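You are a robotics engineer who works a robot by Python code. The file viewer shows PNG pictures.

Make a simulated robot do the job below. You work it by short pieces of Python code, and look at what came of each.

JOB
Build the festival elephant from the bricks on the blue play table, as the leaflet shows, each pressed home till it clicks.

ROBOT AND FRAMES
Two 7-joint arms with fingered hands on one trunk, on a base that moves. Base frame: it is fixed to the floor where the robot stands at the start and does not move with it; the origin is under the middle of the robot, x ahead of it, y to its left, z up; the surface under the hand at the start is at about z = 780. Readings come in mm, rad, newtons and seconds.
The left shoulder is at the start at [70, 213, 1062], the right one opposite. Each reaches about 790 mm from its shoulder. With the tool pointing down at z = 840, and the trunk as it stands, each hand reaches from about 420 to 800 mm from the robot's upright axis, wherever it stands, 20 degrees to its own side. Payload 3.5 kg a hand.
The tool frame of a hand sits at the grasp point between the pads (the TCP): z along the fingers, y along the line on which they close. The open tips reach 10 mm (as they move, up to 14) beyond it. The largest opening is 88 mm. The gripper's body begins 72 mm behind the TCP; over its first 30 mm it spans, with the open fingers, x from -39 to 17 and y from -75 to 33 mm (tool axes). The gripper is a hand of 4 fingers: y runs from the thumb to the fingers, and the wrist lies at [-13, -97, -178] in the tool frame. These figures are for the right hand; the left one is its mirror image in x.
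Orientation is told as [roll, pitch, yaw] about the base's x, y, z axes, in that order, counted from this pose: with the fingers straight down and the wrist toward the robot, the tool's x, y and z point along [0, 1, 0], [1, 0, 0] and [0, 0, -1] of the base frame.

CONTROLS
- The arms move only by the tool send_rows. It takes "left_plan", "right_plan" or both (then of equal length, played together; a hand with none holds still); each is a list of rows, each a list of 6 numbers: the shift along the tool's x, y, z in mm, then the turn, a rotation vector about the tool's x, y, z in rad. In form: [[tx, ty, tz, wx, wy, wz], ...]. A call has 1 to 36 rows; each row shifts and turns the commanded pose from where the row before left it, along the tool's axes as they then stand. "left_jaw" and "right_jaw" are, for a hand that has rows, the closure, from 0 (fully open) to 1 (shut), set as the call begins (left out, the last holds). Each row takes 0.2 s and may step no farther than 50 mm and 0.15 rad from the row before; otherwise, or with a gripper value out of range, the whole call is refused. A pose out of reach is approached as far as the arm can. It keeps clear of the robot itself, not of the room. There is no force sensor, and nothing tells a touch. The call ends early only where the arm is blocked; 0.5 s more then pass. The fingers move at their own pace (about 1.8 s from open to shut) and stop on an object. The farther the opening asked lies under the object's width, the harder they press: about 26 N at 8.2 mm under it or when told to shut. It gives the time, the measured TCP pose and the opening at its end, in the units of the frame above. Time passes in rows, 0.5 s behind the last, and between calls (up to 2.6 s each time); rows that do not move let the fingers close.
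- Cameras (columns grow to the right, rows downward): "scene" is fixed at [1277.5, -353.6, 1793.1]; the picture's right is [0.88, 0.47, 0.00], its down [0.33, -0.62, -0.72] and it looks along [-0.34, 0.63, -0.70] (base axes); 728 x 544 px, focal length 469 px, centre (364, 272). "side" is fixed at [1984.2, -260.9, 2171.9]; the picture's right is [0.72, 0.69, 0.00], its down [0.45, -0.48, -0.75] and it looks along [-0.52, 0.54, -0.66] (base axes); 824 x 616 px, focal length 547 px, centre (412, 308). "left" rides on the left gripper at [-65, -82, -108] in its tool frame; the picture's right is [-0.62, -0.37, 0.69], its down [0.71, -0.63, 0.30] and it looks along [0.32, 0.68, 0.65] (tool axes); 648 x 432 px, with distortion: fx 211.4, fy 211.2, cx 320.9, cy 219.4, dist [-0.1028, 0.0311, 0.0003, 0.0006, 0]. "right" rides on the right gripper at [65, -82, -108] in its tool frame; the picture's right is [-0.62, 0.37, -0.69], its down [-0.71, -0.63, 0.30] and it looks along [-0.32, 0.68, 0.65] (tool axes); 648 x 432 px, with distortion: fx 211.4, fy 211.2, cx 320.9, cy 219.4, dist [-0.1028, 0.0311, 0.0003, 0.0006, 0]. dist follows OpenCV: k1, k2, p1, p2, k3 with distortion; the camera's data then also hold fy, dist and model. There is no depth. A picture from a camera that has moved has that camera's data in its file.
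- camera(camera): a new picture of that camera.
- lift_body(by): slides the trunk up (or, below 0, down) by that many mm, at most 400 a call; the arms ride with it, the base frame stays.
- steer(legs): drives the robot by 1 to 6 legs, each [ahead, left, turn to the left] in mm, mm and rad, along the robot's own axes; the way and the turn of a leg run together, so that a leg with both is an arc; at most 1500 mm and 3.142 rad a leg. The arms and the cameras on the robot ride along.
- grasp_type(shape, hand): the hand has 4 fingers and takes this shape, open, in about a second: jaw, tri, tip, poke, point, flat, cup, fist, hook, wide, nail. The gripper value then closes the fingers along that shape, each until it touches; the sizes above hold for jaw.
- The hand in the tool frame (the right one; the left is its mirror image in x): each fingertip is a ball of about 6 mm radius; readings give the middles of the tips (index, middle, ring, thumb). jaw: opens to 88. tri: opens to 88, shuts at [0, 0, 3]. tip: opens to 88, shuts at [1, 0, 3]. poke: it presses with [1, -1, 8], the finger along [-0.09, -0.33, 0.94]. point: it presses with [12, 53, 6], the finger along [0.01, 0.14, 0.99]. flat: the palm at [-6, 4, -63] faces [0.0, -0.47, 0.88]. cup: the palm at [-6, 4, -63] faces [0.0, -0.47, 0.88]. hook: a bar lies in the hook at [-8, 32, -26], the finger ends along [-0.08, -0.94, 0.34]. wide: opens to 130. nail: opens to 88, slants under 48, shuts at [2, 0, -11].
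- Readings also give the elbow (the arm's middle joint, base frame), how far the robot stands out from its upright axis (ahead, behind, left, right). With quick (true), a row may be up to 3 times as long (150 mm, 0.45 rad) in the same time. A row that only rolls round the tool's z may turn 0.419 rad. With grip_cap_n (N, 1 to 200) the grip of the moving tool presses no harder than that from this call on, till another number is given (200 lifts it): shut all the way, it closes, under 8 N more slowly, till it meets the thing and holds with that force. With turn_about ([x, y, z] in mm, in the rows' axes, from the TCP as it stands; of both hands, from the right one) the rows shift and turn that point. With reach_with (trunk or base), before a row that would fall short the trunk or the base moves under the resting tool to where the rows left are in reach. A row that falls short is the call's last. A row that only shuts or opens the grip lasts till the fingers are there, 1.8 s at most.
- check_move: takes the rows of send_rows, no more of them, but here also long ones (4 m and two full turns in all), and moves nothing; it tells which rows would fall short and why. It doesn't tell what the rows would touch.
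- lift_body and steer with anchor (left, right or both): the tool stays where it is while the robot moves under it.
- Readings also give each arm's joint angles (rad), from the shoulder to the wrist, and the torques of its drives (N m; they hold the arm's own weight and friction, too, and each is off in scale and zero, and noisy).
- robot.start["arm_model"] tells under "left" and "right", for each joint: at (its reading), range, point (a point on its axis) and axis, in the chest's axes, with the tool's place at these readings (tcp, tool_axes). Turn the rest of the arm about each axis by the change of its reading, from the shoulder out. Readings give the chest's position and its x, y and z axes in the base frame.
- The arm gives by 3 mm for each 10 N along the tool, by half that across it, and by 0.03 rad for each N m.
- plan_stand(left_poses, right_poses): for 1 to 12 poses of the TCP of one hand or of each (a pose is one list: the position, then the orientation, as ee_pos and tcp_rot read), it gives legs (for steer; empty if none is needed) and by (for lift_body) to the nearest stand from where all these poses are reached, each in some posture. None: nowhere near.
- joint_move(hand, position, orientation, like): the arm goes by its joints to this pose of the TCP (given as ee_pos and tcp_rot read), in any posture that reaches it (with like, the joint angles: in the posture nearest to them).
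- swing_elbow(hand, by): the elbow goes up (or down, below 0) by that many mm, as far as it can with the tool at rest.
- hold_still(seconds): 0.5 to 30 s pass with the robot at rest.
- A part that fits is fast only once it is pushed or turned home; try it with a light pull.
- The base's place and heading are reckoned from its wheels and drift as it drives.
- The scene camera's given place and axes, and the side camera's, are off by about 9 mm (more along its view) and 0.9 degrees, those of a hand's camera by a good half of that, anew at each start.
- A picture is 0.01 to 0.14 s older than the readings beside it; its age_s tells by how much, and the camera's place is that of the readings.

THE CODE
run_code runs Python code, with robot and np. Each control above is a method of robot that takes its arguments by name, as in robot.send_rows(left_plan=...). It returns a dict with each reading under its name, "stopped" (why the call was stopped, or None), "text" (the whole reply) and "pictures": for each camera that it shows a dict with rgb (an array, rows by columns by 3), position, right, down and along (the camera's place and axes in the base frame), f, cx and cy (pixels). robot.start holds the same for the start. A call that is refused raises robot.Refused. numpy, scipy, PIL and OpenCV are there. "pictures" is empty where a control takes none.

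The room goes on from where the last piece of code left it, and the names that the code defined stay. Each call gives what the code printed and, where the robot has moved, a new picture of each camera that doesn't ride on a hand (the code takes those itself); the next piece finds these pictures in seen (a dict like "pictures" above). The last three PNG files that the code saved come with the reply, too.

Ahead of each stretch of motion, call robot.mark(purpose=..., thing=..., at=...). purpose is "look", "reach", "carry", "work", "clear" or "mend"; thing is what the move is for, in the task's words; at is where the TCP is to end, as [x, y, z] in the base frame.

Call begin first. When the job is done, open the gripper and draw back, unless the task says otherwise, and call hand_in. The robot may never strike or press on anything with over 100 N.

Request:
begin()

```text
The code runs in /workdir/runs/start0.
t: 0.0
left_ee_pos: [347.8, 465.9, 1002.5]
left_tcp_rot: [-0.003, 0.001, 0.0]
left_width: 87.6
left_shape: jaw
left_fingertips: [[-4.9, 49.5, 2.3], [9.0, 50.0, 2.8], [22.8, 50.0, 0.1], [-0.7, -49.7, 1.4]]
left_joint angles: [2.777, 0.094, -1.335, 2.061, -1.049, -0.358, -0.614]
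left_joint torques: [6.09, -6.56, -1.92, -4.44, -0.42, 0.37, 0.07]
left_elbow: [179.8, 270.3, 1331.6]
right_ee_pos: [424.9, 85.8, 1099.4]
right_tcp_rot: [-0.001, 0.0, -0.002]
right_width: 87.5
right_shape: jaw
right_fingertips: [[4.9, 49.3, 2.2], [-9.4, 49.7, 2.9], [-22.8, 49.2, 0.4], [-0.6, -50.7, 1.7]]
right_joint angles: [2.615, -0.119, 1.41, 1.47, 1.403, -0.412, 0.021]
right_joint torques: [12.6, 4.11, 1.55, -4.05, 0.08, 0.28, 0.07]
right_elbow: [217.5, -147.8, 1312.6]
trunk travel left (down, up): [-625.0, 215.0]
robot x, y, heading: [-1.0, 0.6, -0.001]
stands out: [489.0, 265.0, 530.0, 270.0]
chest position: [2.2, 1.3, 1061.6]
chest axes: [[1.0, 0.0, -0.0021], [0.0, 1.0, -0.0017], [0.0021, 0.0017, 1.0]]
at 0 s; pictures: scene, side
```

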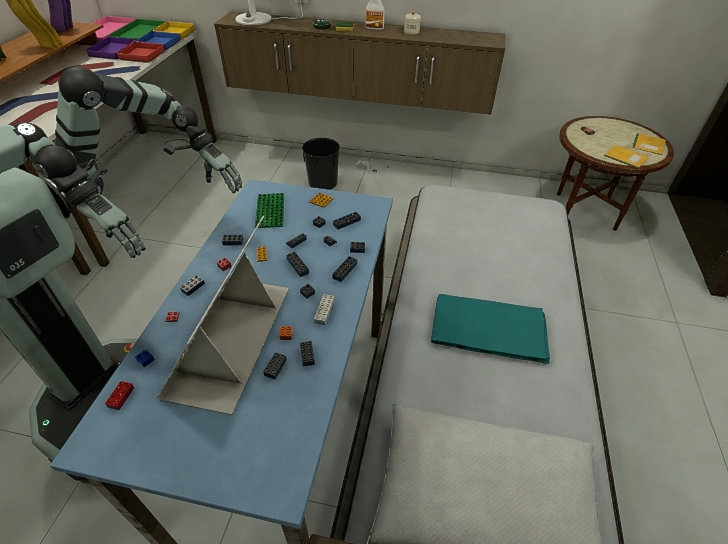

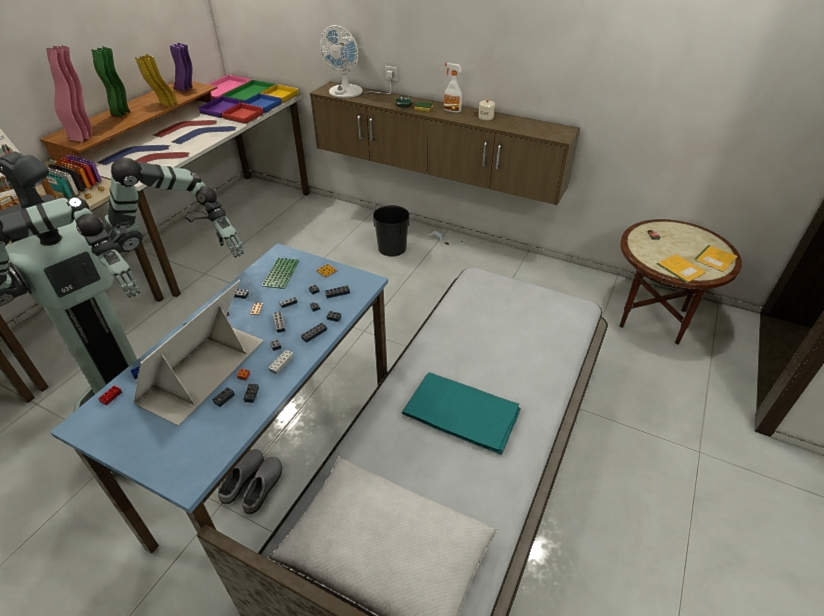

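```python
from PIL import Image
import cv2, pickle
print(robot.start.keys())
P={}
for c in ['left','right','scene','side']:
    r=robot.camera(camera=c)
    p=r['pictures'][c]; P[c]=p
    print(c,{k:v for k,v in p.items() if k!='rgb'})
def sv(img,name,s=2):
    Image.fromarray(cv2.resize(img,None,fx=s,fy=s,interpolation=cv2.INTER_CUBIC)).save(name)
sv(P['left']['rgb'],'l.png');sv(P['right']['rgb'],'r.png')
sv(P['scene']['rgb'][160:544,30:430],'s.png',3)
print(robot.start['arm_model'])
```

```text
dict_keys(['stopped', 'text', 't', 'left_ee_pos', 'left_tcp_rot', 'left_width', 'left_shape', 'left_fingertips', 'left_joint angles', 'left_joint torques', 'left_elbow', 'right_ee_pos', 'right_tcp_rot', 'right_width', 'right_shape', 'right_fingertips', 'right_joint angles', 'right_joint torques', 'right_elbow', 'trunk travel left (down, up)', 'robot x, y, heading', 'stands out', 'chest position', 'chest axes', 'pictures', 'arm_model'])
left {'position': array([ 264.9,  403.2, 1111.7]), 'right': array([-0.3685, -0.6212, -0.6916]), 'down': array([-0.6303,  0.7139, -0.3053]), 'along': array([ 0.6833,  0.3234, -0.6546]), 'f': 211.4, 'cx': 320.9, 'cy': 219.4, 'fy': 211.2, 'dist': array([-0.1028,  0.0311,  0.0003,  0.0006,  0.    ]), 'model': 'radial', 'age_s': 0.055}
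right {'position': array([ 341.8,  150.2, 1208.4]), 'right': array([ 0.3681, -0.6194,  0.6935]), 'down': array([-0.6313, -0.714 , -0.3026]), 'along': array([ 0.6826, -0.3263, -0.6538]), 'f': 211.4, 'cx': 320.9, 'cy': 219.4, 'fy': 211.2, 'dist': array([-0.1028,  0.0311,  0.0003,  0.0006,  0.    ]), 'model': 'radial', 'age_s': 0.043}
scene {'position': array([1277.5, -353.6, 1793.1]), 'right': array([0.8814, 0.4724, 0.    ]), 'down': array([ 0.3299, -0.6155, -0.7157]), 'along': array([-0.3381,  0.6308, -0.6984]), 'f': 469.3, 'cx': 364.0, 'cy': 272.0, 'age_s': 0.024}
side {'position': array([1984.2, -260.9, 2171.9]), 'right': array([0.7243, 0.6895, 0.    ]), 'down': array([ 0.4546, -0.4775, -0.7519]), 'along': array([-0.5184,  0.5446, -0.6593]), 'f': 546.6, 'cx': 412.0, 'cy': 308.0, 'age_s': 0.043}
{'left': {'at': [2.77682, 0.09338, -1.335, 2.06193, -1.04947, -0.35692, -0.61348], 'range': [[-1.15192, 2.96706], [-0.40143, 2.56563], [-2.56563, 2.56563], [0.03491, 2.51327], [-1.46608, 1.46608], [-2.00713, 2.00713], [-3.00197, 3.00197]], 'point': [[67.7, 143.6, 0.5], [67.7, 211.1, 0.7], [99.0, 219.2, 83.1], [177.3, 266.2, 270.6], [188.4, 461.4, 162.3], [245.8, 476.0, 120.9], [279.0, 476.1, 77.0]], 'axis': [[0.0, -1.0, -0.0017], [-0.935, -0.0006, 0.3547], [-0.3531, -0.0918, -0.9311], [-0.9168, 0.2321, 0.3248], [0.3992, 0.5376, 0.7427], [0.4586, -0.8185, 0.346], [-0.6044, -0.0018, 0.7967]], 'slides': [False, False, False, False, False, False, False], 'tcp': [343.2, 463.8, -56.7], 'tool_axes': [[0.0002, 1.0, 0.0024], [1.0, -0.0002, 0.0032], [0.0032, 0.0024, -1.0]]}, 'right': {'at': [2.6145, -0.11903, 1.41023, 1.46887, 1.40272, -0.4119, 0.02025], 'range': [[-1.15192, 2.96706], [-0.40143, 2.56563], [-2.56563, 2.56563], [0.03491, 2.51327], [-1.46608, 1.46608], [-2.00713, 2.00713], [-3.00197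, 3.00197]], 'point': [[67.7, -147.2, 0.1], [67.7, -214.7, -0.1], [111.8, -204.3, 76.0], [216.9, -151.7, 248.4], [259.7, 67.6, 253.3], [322.9, 68.3, 218.1], [356.2, 68.4, 174.3]], 'axis': [[0.0, -1.0, -0.0017], [0.8654, 0.0008, -0.5011], [0.4976, 0.1174, 0.8594], [-0.8638, 0.158, 0.4785], [-0.4869, -0.0169, -0.8733], [0.0165, -0.9998, 0.0102], [0.6053, 0.0019, -0.796]], 'slides': [False, False, False, False, False, False, False], 'tcp': [420.5, 81.3, 40.7], 'tool_axes': [[-0.0004, 1.0, 0.0021], [1.0, 0.0004, 0.0043], [0.0043, 0.0021, -1.0]]}}
at 0 s; pictures: l.png, r.png, s.png
```

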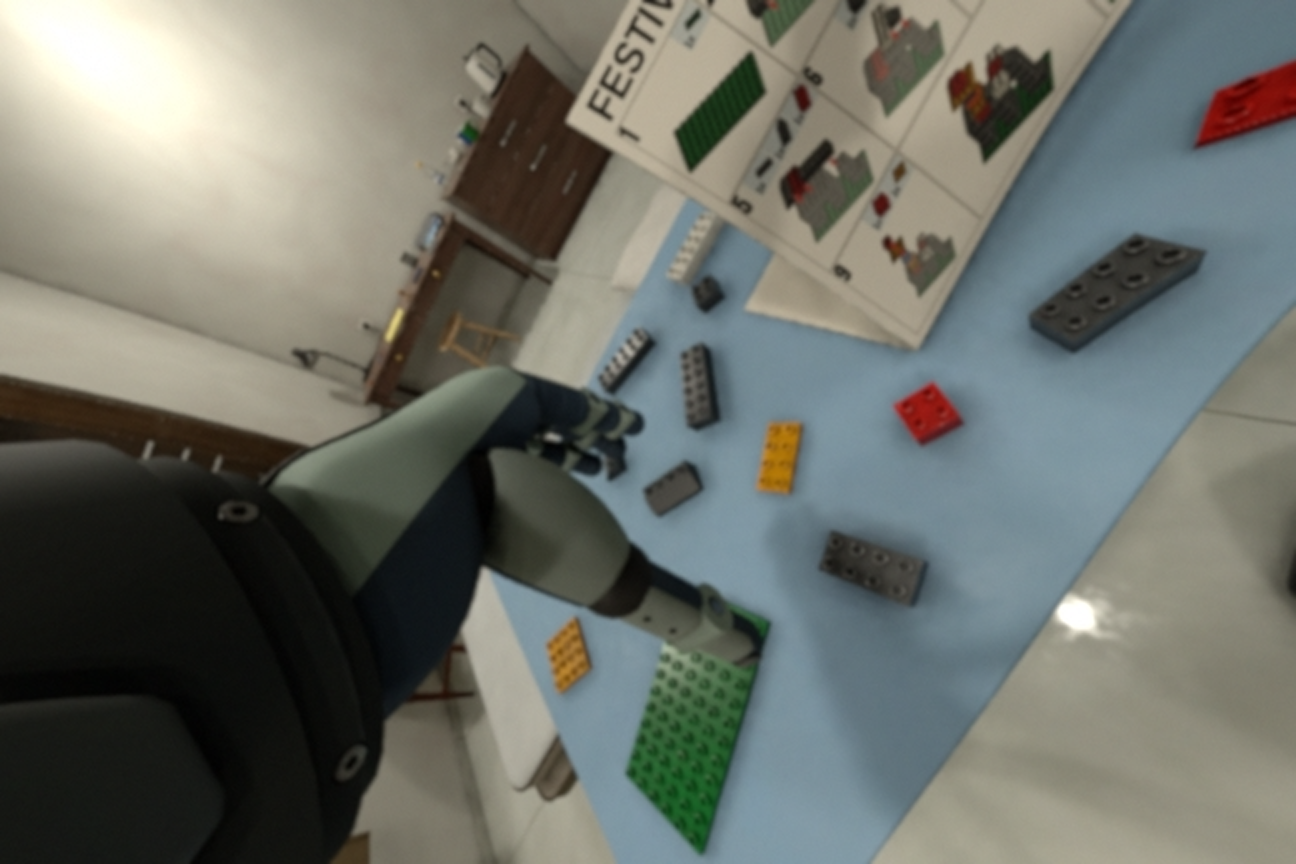

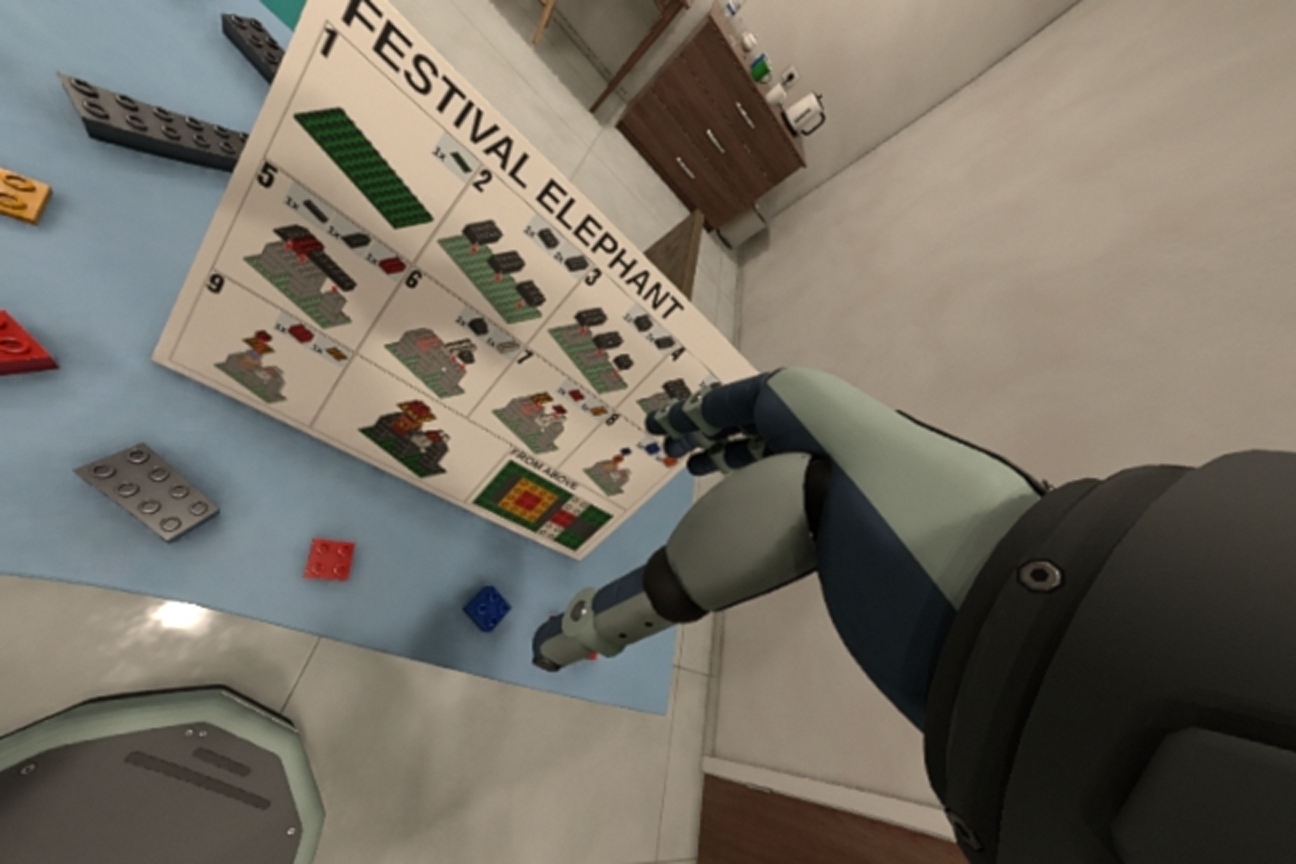

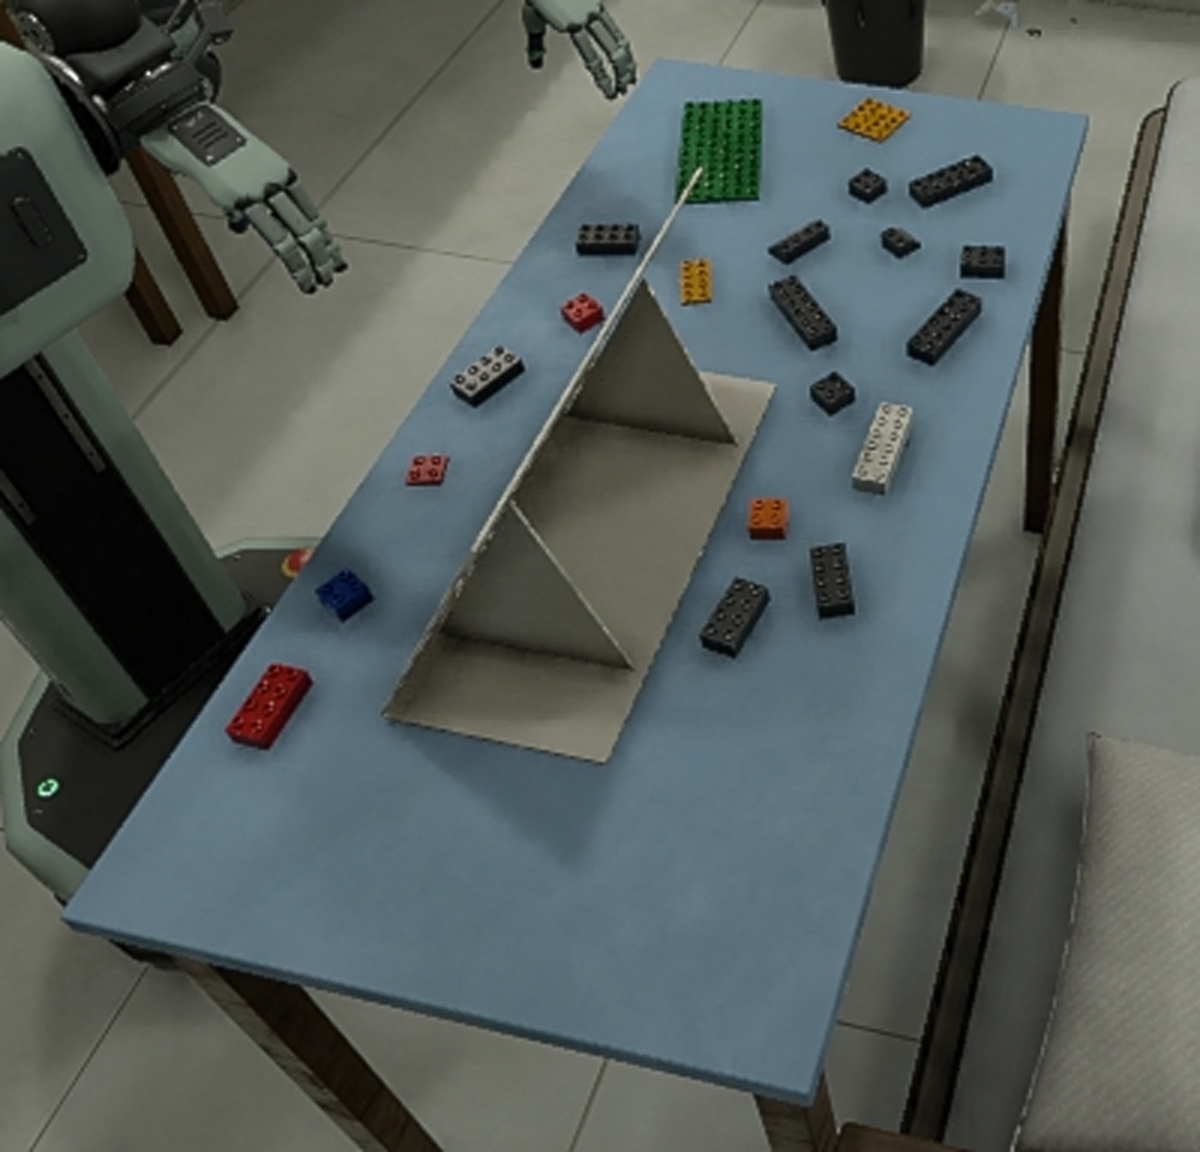

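```python
src='''
import numpy as np, cv2
from PIL import Image, ImageDraw
from scipy.spatial.transform import Rotation as Rot
def camR(p): return np.array([p['right'],p['down'],p['along']],float)
def Kd(p):
    K=np.array([[p['f'],0,p['cx']],[0,p.get('fy',p['f']),p['cy']],[0,0,1.]])
    return K,np.array(p.get('dist',np.zeros(5)),float)
def proj(p,X):
    X=np.asarray(X,float); sh=X.shape[:-1]
    c=(X.reshape(-1,3)-p['position'])@camR(p).T
    K,d=Kd(p)
    z=np.maximum(c[:,2],1e-6)
    x=c[:,0]/z;y=c[:,1]/z;r2=x*x+y*y
    k=1+d[0]*r2+d[1]*r2*r2+d[4]*r2**3
    xd=x*k+2*d[2]*x*y+d[3]*(r2+2*x*x);yd=y*k+d[2]*(r2+2*y*y)+2*d[3]*x*y
    uv=np.stack([K[0,0]*xd+K[0,2],K[1,1]*yd+K[1,2]],-1)
    uv[c[:,2]<=1]=-1e4
    return uv.reshape(sh+(2,))
def ray(p,uv):
    K,d=Kd(p); uv=np.asarray(uv,float).reshape(-1,1,2)
    n=cv2.undistortPointsIter(uv,K,d,None,None,(cv2.TERM_CRITERIA_COUNT|cv2.TERM_CRITERIA_EPS,100,1e-9)).reshape(-1,2)
    v=np.c_[n,np.ones(len(n))]@camR(p)
    return v/np.linalg.norm(v,axis=1)[:,None]
def onz(p,uv,z):
    v=ray(p,uv); t=(z-p['position'][2])/v[:,2]
    return (p['position']+v*t[:,None]).squeeze()
def tri(obs):
    A=np.zeros((3,3));b=np.zeros(3)
    for p,uv in obs:
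        v=ray(p,uv)[0];M=np.eye(3)-np.outer(v,v);A+=M;b+=M@p['position']
    X=np.linalg.solve(A,b)
    return X,[np.round(proj(p,X)-np.array(uv),1) for p,uv in obs]
def warp(p,O,U,V,w,h,interp=cv2.INTER_CUBIC):
    j,i=np.meshgrid(np.arange(w),np.arange(h))
    X=np.asarray(O,float)+j[...,None]*np.asarray(U,float)+i[...,None]*np.asarray(V,float)
    uv=proj(p,X).astype(np.float32)
    return cv2.remap(p['rgb'],uv[...,0],uv[...,1],interp)
def top(p,x0,x1,y0,y1,z,s=1.0,grid=50):
    # up = +x, right = -y
    w=int((y1-y0)*s);h=int((x1-x0)*s)
    im=warp(p,[x1,y1,z],[0,-1/s,0],[-1/s,0,0],w,h).copy()
    if grid:
        for x in np.arange(np.ceil(x0/grid)*grid,x1,grid):
            r=int(round((x1-x)*s));cv2.line(im,(0,r),(8,r),(255,255,0),1);cv2.putText(im,str(int(x)),(10,r+4),0,0.4,(255,255,0),1)
            for y in np.arange(np.ceil(y0/grid)*grid,y1,grid):
                cv2.circle(im,(int(round((y1-y)*s)),r),1,(255,255,0),-1)
        for y in np.arange(np.ceil(y0/grid)*grid,y1,grid):
            c=int(round((y1-y)*s));cv2.line(im,(c,0),(c,8),(255,255,0),1);cv2.putText(im,str(int(y)),(c-12,20),0,0.4,(255,255,0),1)
    return im
def sv(img,name,s=1):
    if s!=1: img=cv2.resize(img,None,fx=s,fy=s,interpolation=cv2.INTER_CUBIC)
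    Image.fromarray(img).save(name)
R0=np.array([[0,1,0],[1,0,0],[0,0,-1.]]).T
def rpy2R(rpy): return Rot.from_euler('xyz',rpy).as_matrix()@R0
def R2rpy(R): return Rot.from_matrix(R@R0.T).as_euler('xyz')
'''
open('/workdir/g.py','w').write(src);exec(src)
P0=dict(P)
sv(top(P['scene'],300,1100,-400,900,790,1.2),'ts.png')
sv(top(P['side'],300,1100,-400,900,790,1.2),'td.png')
for name,l,r in [('TL',(567/2,121/2),None),('BL',(918/2,348/2),(153/2,358/2))]:
    pass
print(tri([(P['left'],(918/2,348/2)),(P['right'],(153/2,358/2))]))
print(tri([(P['left'],(567/2,121/2)),(P['scene'],(30+700/3,160+168/3))]))
print(tri([(P['right'],(581/2,560/2)),(P['scene'],(30+385/3,160+716/3))]))
print(onz(P['scene'],[(30+65/3,160+915/3),(30+655/3,160+60/3),(30+1088/3,160+116/3),(30+812/3,160+1095/3)],780))
```

```text
(array([440.74315729, 323.58690691, 788.6842391 ]), [array([-0.5, -0.2]), array([-0.4,  0.4])])
(array([ 586.70831452,  375.21750166, 1043.44608217]), [array([-4.7,  1.3]), array([-1.4,  2. ])])
(array([563.05033254, -66.38230289, 792.67658732]), [array([-0.4, -1. ]), array([-1.1,  0.4])])
[[ 472.28490613 -289.02306097  780.        ]
 [ 152.01368345  799.15522584  780.        ]
 [ 697.49446404  951.86071055  780.        ]
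 [1016.6196005  -133.80130464  780.        ]]
at 0 s; pictures: ts.png, td.png
```

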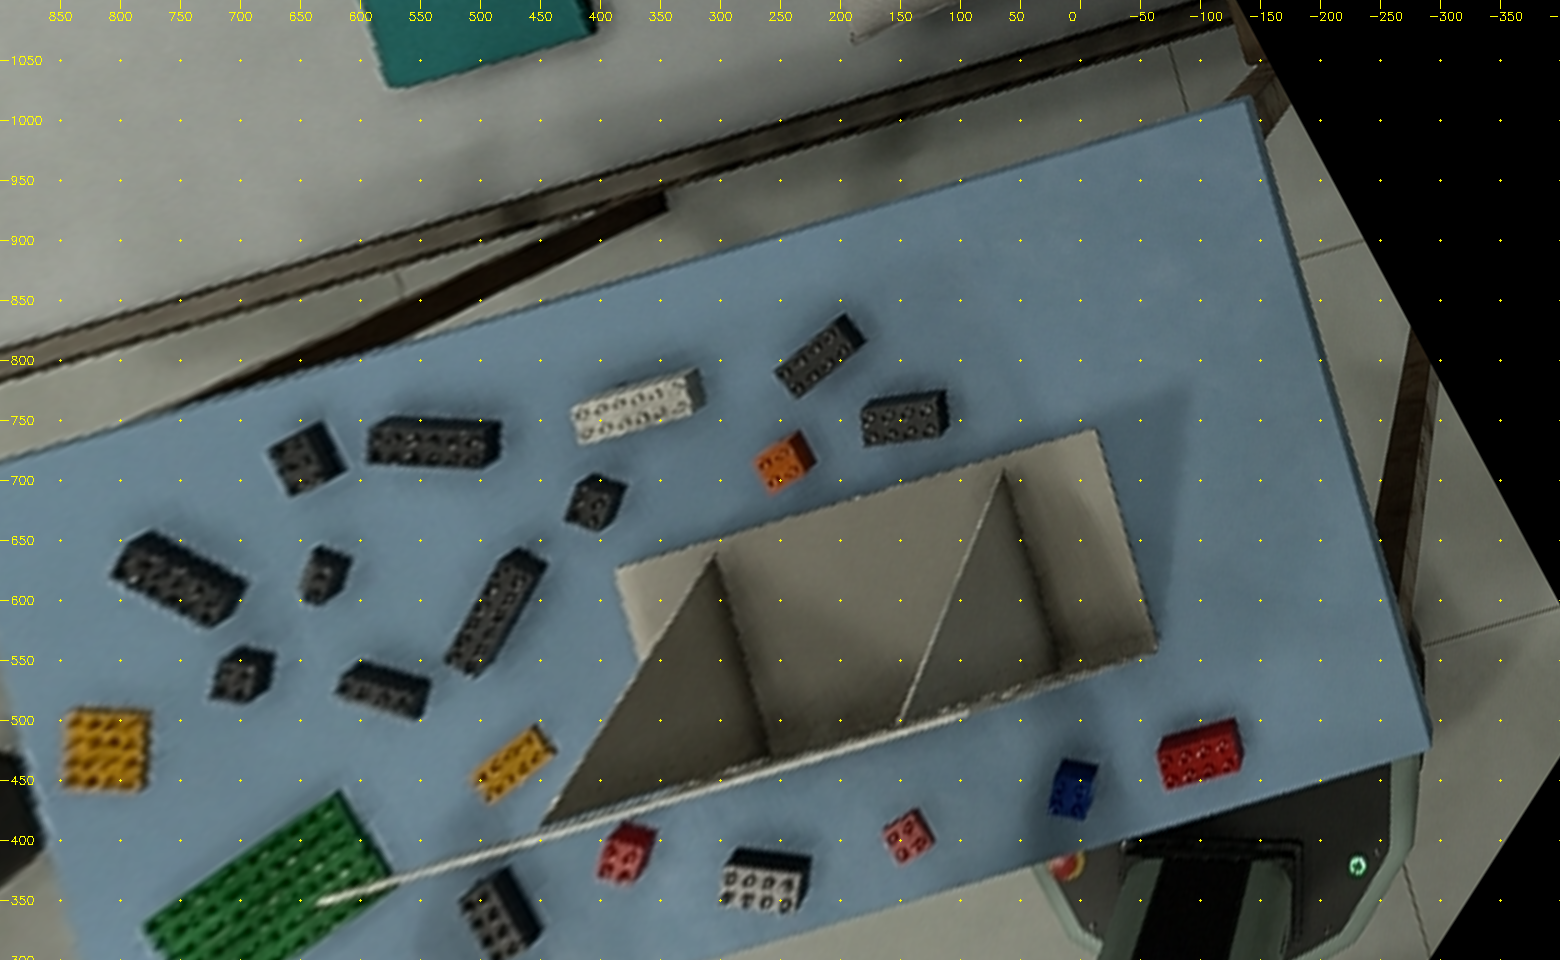

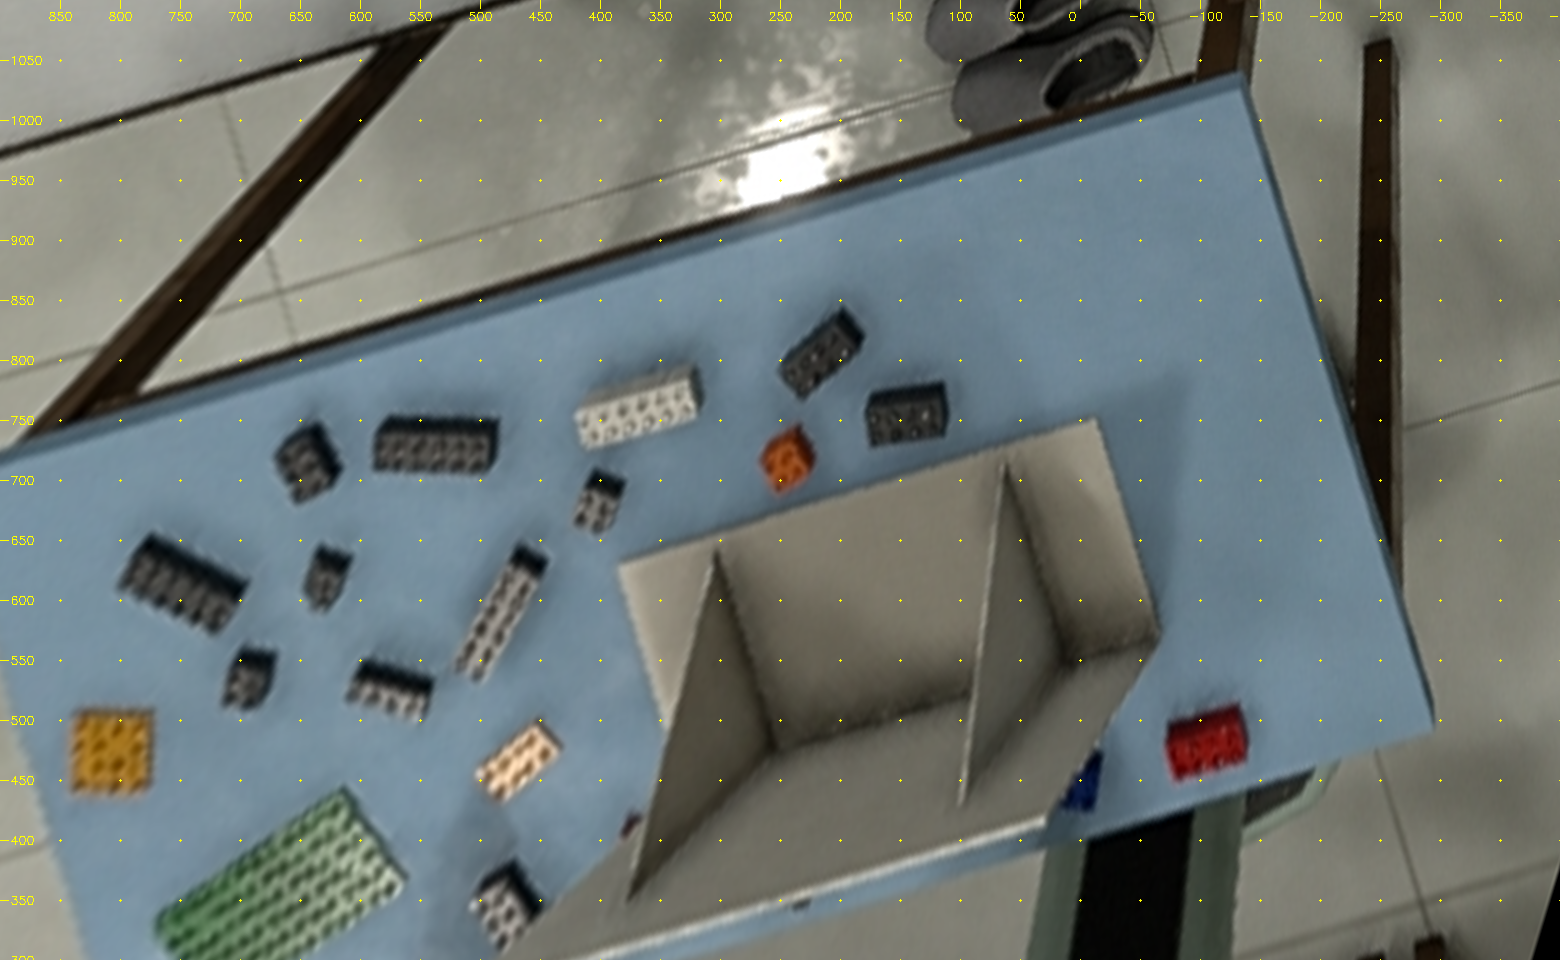

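```python
BL=np.array([440.7,323.6,788.7]);BR=np.array([563.0,-66.4,790.]);TL=np.array([586.7,375.2,1043.4])
U=(BR-BL)/np.linalg.norm(BR-BL);V=BL-TL;V-=U*(V@U);V/=np.linalg.norm(V);print(U,V,np.cross(U,V))
def avg(c,n=6):
    ps=[robot.camera(camera=c)['pictures'][c] for _ in range(n)]
    p=dict(ps[0]);p['rgb']=np.mean([q['rgb'].astype(float) for q in ps],0).round().astype(np.uint8);return p
PL=avg('left');PR=avg('right');PS=avg('scene');PD=avg('side')
s=3.6
O=BL-V*310-U*10
sv(warp(PR,O,U/s,V/s,int(430*s),int(320*s)),'a.png')
sv(warp(PL,O,U/s,V/s,int(430*s),int(320*s)),'b.png')
print(robot.camera(camera='left')['t'])
```

```text
[ 0.29922064 -0.95417865  0.0031806 ] [-0.49462425 -0.15795786 -0.85463218] [ 0.81597418  0.25415039 -0.51922415]
Traceback (most recent call last):
  File "code3", line 12, in <module>
    print(robot.camera(camera='left')['t'])
          ~~~~~~~~~~~~~~~~~~~~~~~~~~~^^^^^
KeyError: 't'
at 0 s; pictures: a.png, b.png
```

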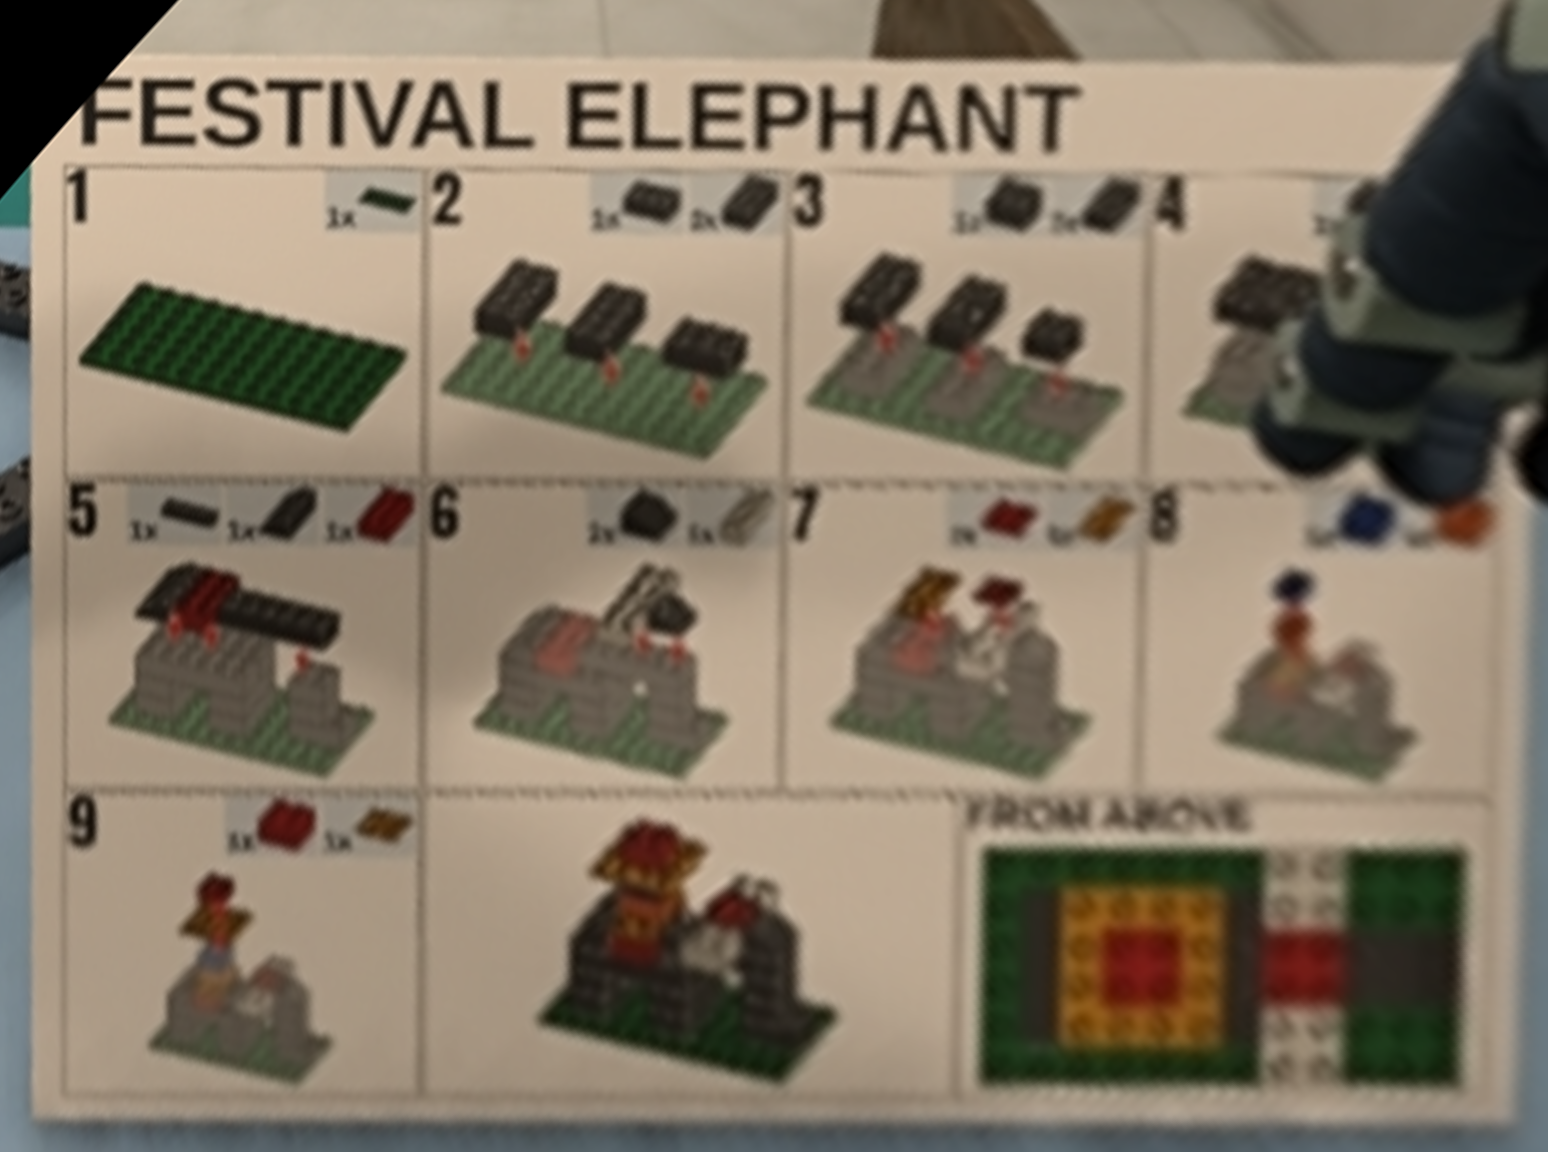

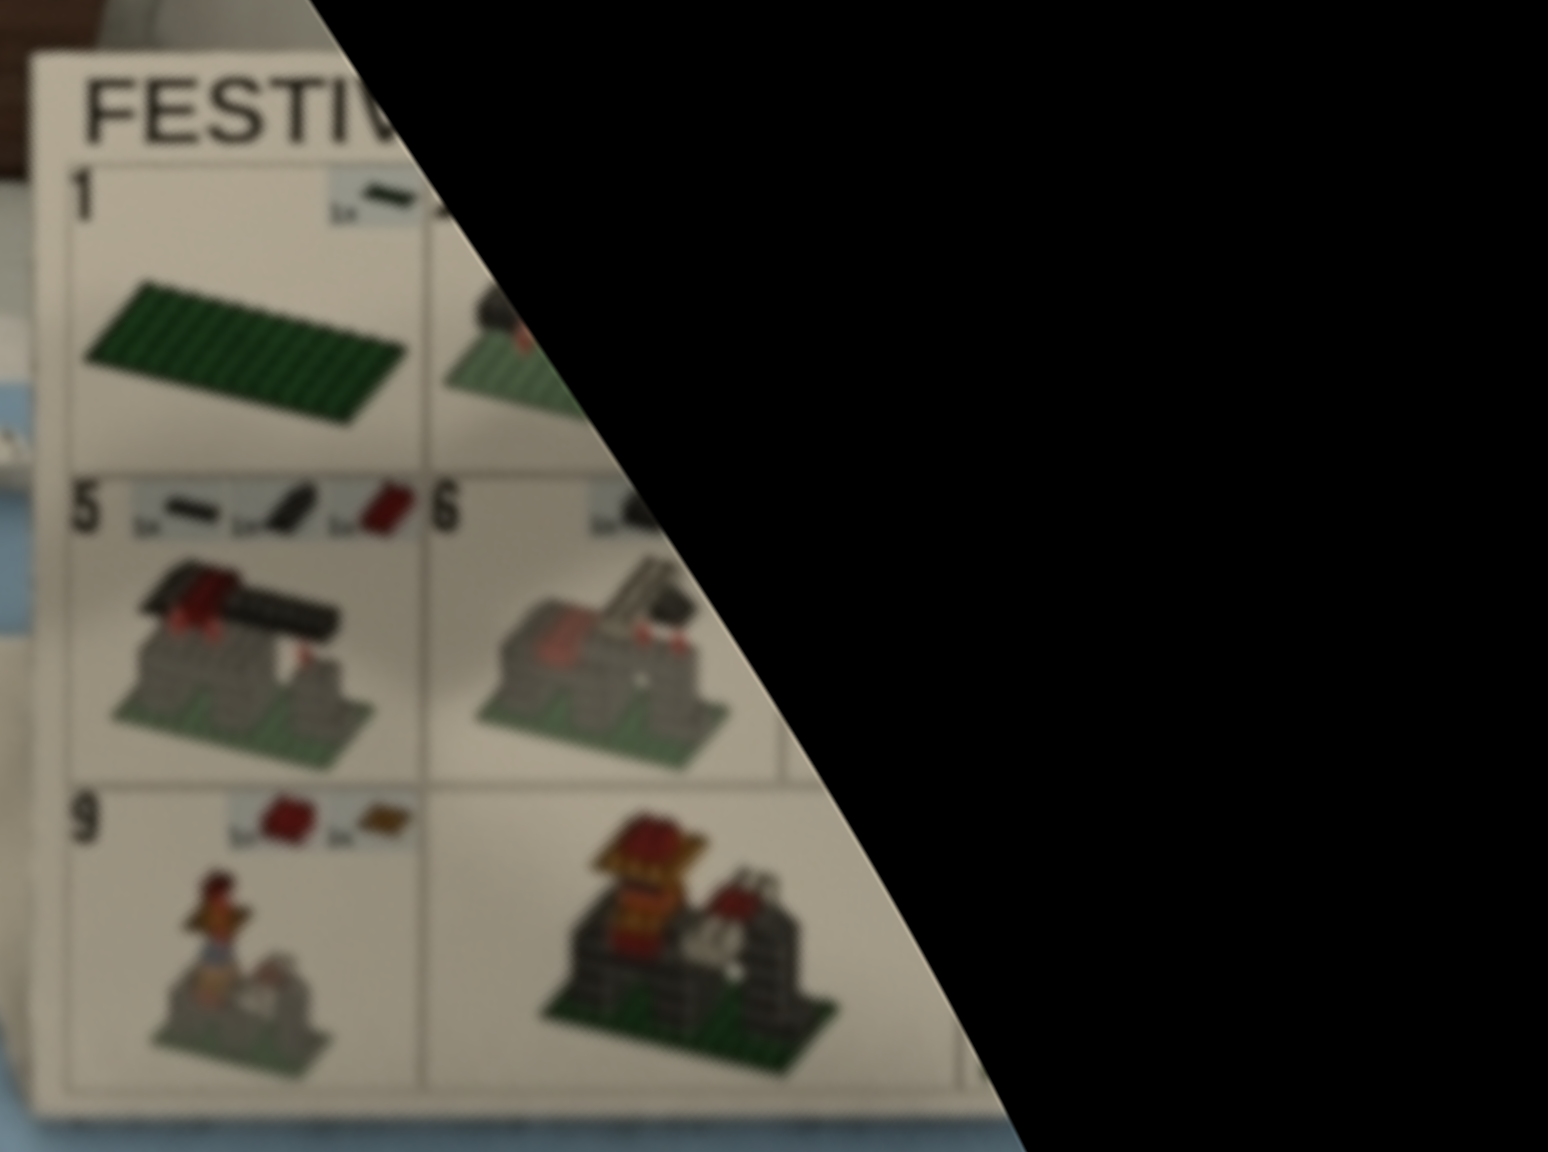

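```python
src2='''
from scipy.optimize import least_squares, minimize
AM=robot.start['arm_model']
def rv(v): return Rot.from_rotvec(v).as_matrix()
def _rod(a,t):
    K=np.array([[0,-a[2],a[1]],[a[2],0,-a[0]],[-a[1],a[0],0]]);return np.eye(3)+np.sin(t)*K+(1-np.cos(t))*K@K
_AM={h:dict(at=np.array(AM[h]['at']),pt=np.array(AM[h]['point']),ax=np.array([np.array(a)/np.linalg.norm(a) for a in AM[h]['axis']]),tcp=np.array(AM[h]['tcp']),R=Rot.from_matrix(np.array(AM[h]['tool_axes']).T).as_matrix(),rng=np.array(AM[h]['range'])) for h in AM}
def fk(h,q,jac=False):
    m=_AM[h];R=np.eye(3);t=np.zeros(3);pts=[];axs=[]
    for i in range(7):
        pts.append(R@m['pt'][i]+t);axs.append(R@m['ax'][i])
        Ri=_rod(m['ax'][i],q[i]-m['at'][i]);t=t+R@(m['pt'][i]-Ri@m['pt'][i]);R=R@Ri
    p=R@m['tcp']+t;Rt=R@m['R'];pts=np.array(pts);axs=np.array(axs)
    if jac: return p,Rt,pts,np.r_[np.cross(axs,p-pts).T,axs.T]
    return p,Rt,pts
def Rz(a): return _rod([0,0,1.],a)
def ik(h,p,R,q0,it=60,margin=0.03):
    m=_AM[h];q=np.array(q0,float);W=np.array([1,1,1,300,300,300.])
    for k in range(it):
        pp,RR,pts,J=fk(h,q,True)
        e=np.r_[p-pp,Rot.from_matrix(R@RR.T).as_rotvec()]*W
        if np.linalg.norm(e)<0.2:break
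        J=J*W[:,None];act=np.ones(7,bool)
        for _ in range(3):
            Ja=J*act;dq=Ja.T@np.linalg.solve(Ja@Ja.T+100*np.eye(6),e)
            bad=((q<=m['rng'][:,0]+margin+1e-6)&(dq<0))|((q>=m['rng'][:,1]-margin-1e-6)&(dq>0))
            if not bad.any():break
            act&=~bad
        n=np.abs(dq).max()
        if n>0.3:dq*=0.3/n
        q=np.clip(q+dq,m['rng'][:,0]+margin,m['rng'][:,1]-margin)
    return q,np.linalg.norm(e)
'''
open('/workdir/k.py','w').write(src2);exec(src2)
S=dict(robot.start)
for h in ['left','right']:
    p,R,pts=fk(h,S[h+'_joint angles']);print(p+S['chest position'],R2rpy(R),pts[3]+S['chest position'])
    R=rpy2R(S[h+'_tcp_rot']);pp=P0[h]
    print(R.T@(pp['position']-S[h+'_ee_pos']),camR(pp)@R)
CAM0={h:(rpy2R(S[h+'_tcp_rot']).T@(P0[h]['position']-S[h+'_ee_pos']),Rot.from_matrix(camR(P0[h])@rpy2R(S[h+'_tcp_rot'])).as_matrix()) for h in ['left','right']}
def vcam(h,p,R):
    c=dict(P0[h]);c['position']=p+R@CAM0[h][0];M=CAM0[h][1]@R.T;c['right'],c['down'],c['along']=M;return c
mask=np.zeros((432,648),np.uint8)
cv2.fillPoly(mask,[(np.array([(640,410),(780,360),(900,400),(1050,470),(1296,440),(1296,864),(940,864),(915,720),(815,575),(705,620),(545,680),(525,630),(640,550),(690,490)])/2).astype(np.int32)],1)
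dt=cv2.distanceTransform(1-np.pad(mask,1,constant_values=1),cv2.DIST_L2,3)[1:-1,1:-1]
N=np.cross(U,V)
def LP(a,b): return O+U*a/s+V*b/s
pan={2:(600,350),3:(960,350),4:(1320,350),5:(240,660),6:(600,660),7:(960,660),8:(1320,660),9:(240,970),10:(690,960),11:(1220,960)}
pts=np.array([[LP(a+da,b+db) for da,db in [(0,0),(3.6,0),(0,3.6),(-140,-110),(140,-110),(140,110),(-140,110)]] for a,b in pan.values()])
handpts=np.array([[5,55,8],[-23,55,8],[0,-55,8],[20,62,-30],[-39,62,-30],[-39,33,-100],[17,33,-100],[65,-82,-108]],float)
p0=np.array(S['right_ee_pos']);Rr=rpy2R(S['right_tcp_rot'])
def ev(x):
    p=p0+x[:3]*100;R=rv(x[3:])@Rr;c=vcam('right',p,R);uv=proj(c,pts)
    res=np.array([np.linalg.svd(np.c_[u[1]-u[0],u[2]-u[0]])[1][1] for u in uv])
    u=uv[:,[0,3,4,5,6]];uc=np.clip(u,0,[647,431]);vis=dt[uc[...,1].astype(int),uc[...,0].astype(int)]-np.abs(u-uc).sum(-1)
    H=handpts@R.T+p;cl=(-(H-BL)@N).min();zc=H[:,2].min()-800
    return res,vis.min(1),cl,zc,p,R
rng=np.random.default_rng(0)
def cost(x,idx):
    res,vis,cl,zc,p,R=ev(x)
    return -res[idx].min()-0.3*res[idx].mean()+0.05*np.maximum(0,3-vis[idx]).sum()+0.05*max(0,35-cl)+0.05*max(0,40-zc)+0.15*np.linalg.norm(x[3:])**2
from scipy.optimize import differential_evolution
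for idx in [list(range(10)),[1,2,4,5,6],[0,3,4,7,8]]:
    r=differential_evolution(cost,[(-2,2),(-3,3),(-3,1)]+[(-1,1)]*3,args=(idx,),maxiter=60,popsize=12,seed=1,polish=False)
    res,vis,cl,zc,p,R=ev(r.x);print(idx,res.round(2),vis.round(),cl,zc,p.round(),R2rpy(R).round(2),ik('right',p-S['chest position'],R,S['right_joint angles']))
print(ev(np.zeros(6))[:4])
```

```text
[ 345.26217163  465.34238627 1004.88488987] [ 0.0026793  -0.0024583  -0.00072578] [ 179.43918634  267.6805161  1332.18776896]
[ -63.0270685   -83.00915853 -108.92845467] [[-0.6191213  -0.36780822  0.69382864]
 [ 0.71481458 -0.62999438  0.30378707]
 [ 0.32536029  0.68395426  0.65294323]]
[ 422.5729328    82.38902397 1102.19089718] [ 0.00135059 -0.00455241 -0.00011692] [ 218.98252337 -150.40986542 1310.07302208]
[  64.12463921  -83.22863371 -109.06417916] [[-0.61935575  0.36933806 -0.69288099]
 [-0.71495821 -0.62987074  0.30331511]
 [-0.32428019  0.68325123  0.65412461]]
[0, 1, 2, 3, 4, 5, 6, 7, 8, 9] [0.85 0.87 0.83 0.82 0.82 0.83 0.84 0.87 0.87 0.88] [ 76.  24.   7.  61. 108.  86.  39.  11.  36.  48.] 36.94342904558608 292.01856018269245 [ 602.  112. 1103.] [-0.31 -0.06  0.93] (array([ 2.33399804, -0.24544594,  1.01610815,  0.79425972,  0.78171527,
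       -0.59151031, -1.15027381]), np.float64(0.029100656700420377))
[1, 2, 4, 5, 6] [0.0000000e+00 3.2838591e+05 9.3800000e+00 0.0000000e+00 3.0467224e+10
 2.8260000e+01 1.5700000e+00 0.0000000e+00 3.9660000e+01 1.0400000e+00] [-1.99990000e+04 -1.11495354e+10 -4.83967000e+05 -1.99990000e+04
 -2.62368796e+09 -5.01705700e+06 -1.10900000e+03 -2.07914900e+06
 -5.29195700e+06 -2.24000000e+02] 140.47869070056262 109.98322367891274 [ 474. -156.  929.] [ 0.31  0.09 -0.92] (array([2.31140891, 0.43037015, 1.09091271, 2.14971234, 1.42500892,
       0.05547974, 1.06934883]), np.float64(0.000804746499714115))
[0, 3, 4, 7, 8] [0.99 0.78 0.58 1.24 1.07 0.85 0.61 1.2  0.99 0.65] [ 8. 22.  3. 11. 48.  0.  0.  6. 30.  0.] 35.279480528470195 62.553952709848545 [479.  98. 885.] [ 0.37 -0.27 -0.06] (array([ 2.10673761, -0.10150324,  1.11880036,  1.94540408,  1.08893404,
        0.64370588,  0.62834723]), np.float64(0.048424626946799894))
(array([0.65481056, 0.55025308, 0.42621591, 0.64004738, 0.56298412,
       0.47560536, 0.38237058, 0.54042616, 0.45874382, 0.35481218]), array([75.78202057, 18.18009949,  0.        , 93.59011841, 79.8197403 ,
       24.70359993,  5.06290007, 89.76999664, 85.85163879, 28.34100723]), np.float64(184.3685137408782), np.float64(291.39500400083307))
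at 0 s; pictures: none, as the robot has not moved
```

```python
sv(top(PL,150,850,200,950,799,1.6),'a.png')
sv(top(PS,150,850,200,950,799,1.6),'b.png')
sv(top(PR,250,700,-200,500,799,1.6),'c.png')
```

```text
at 0 s; pictures: a.png, b.png, c.png
```

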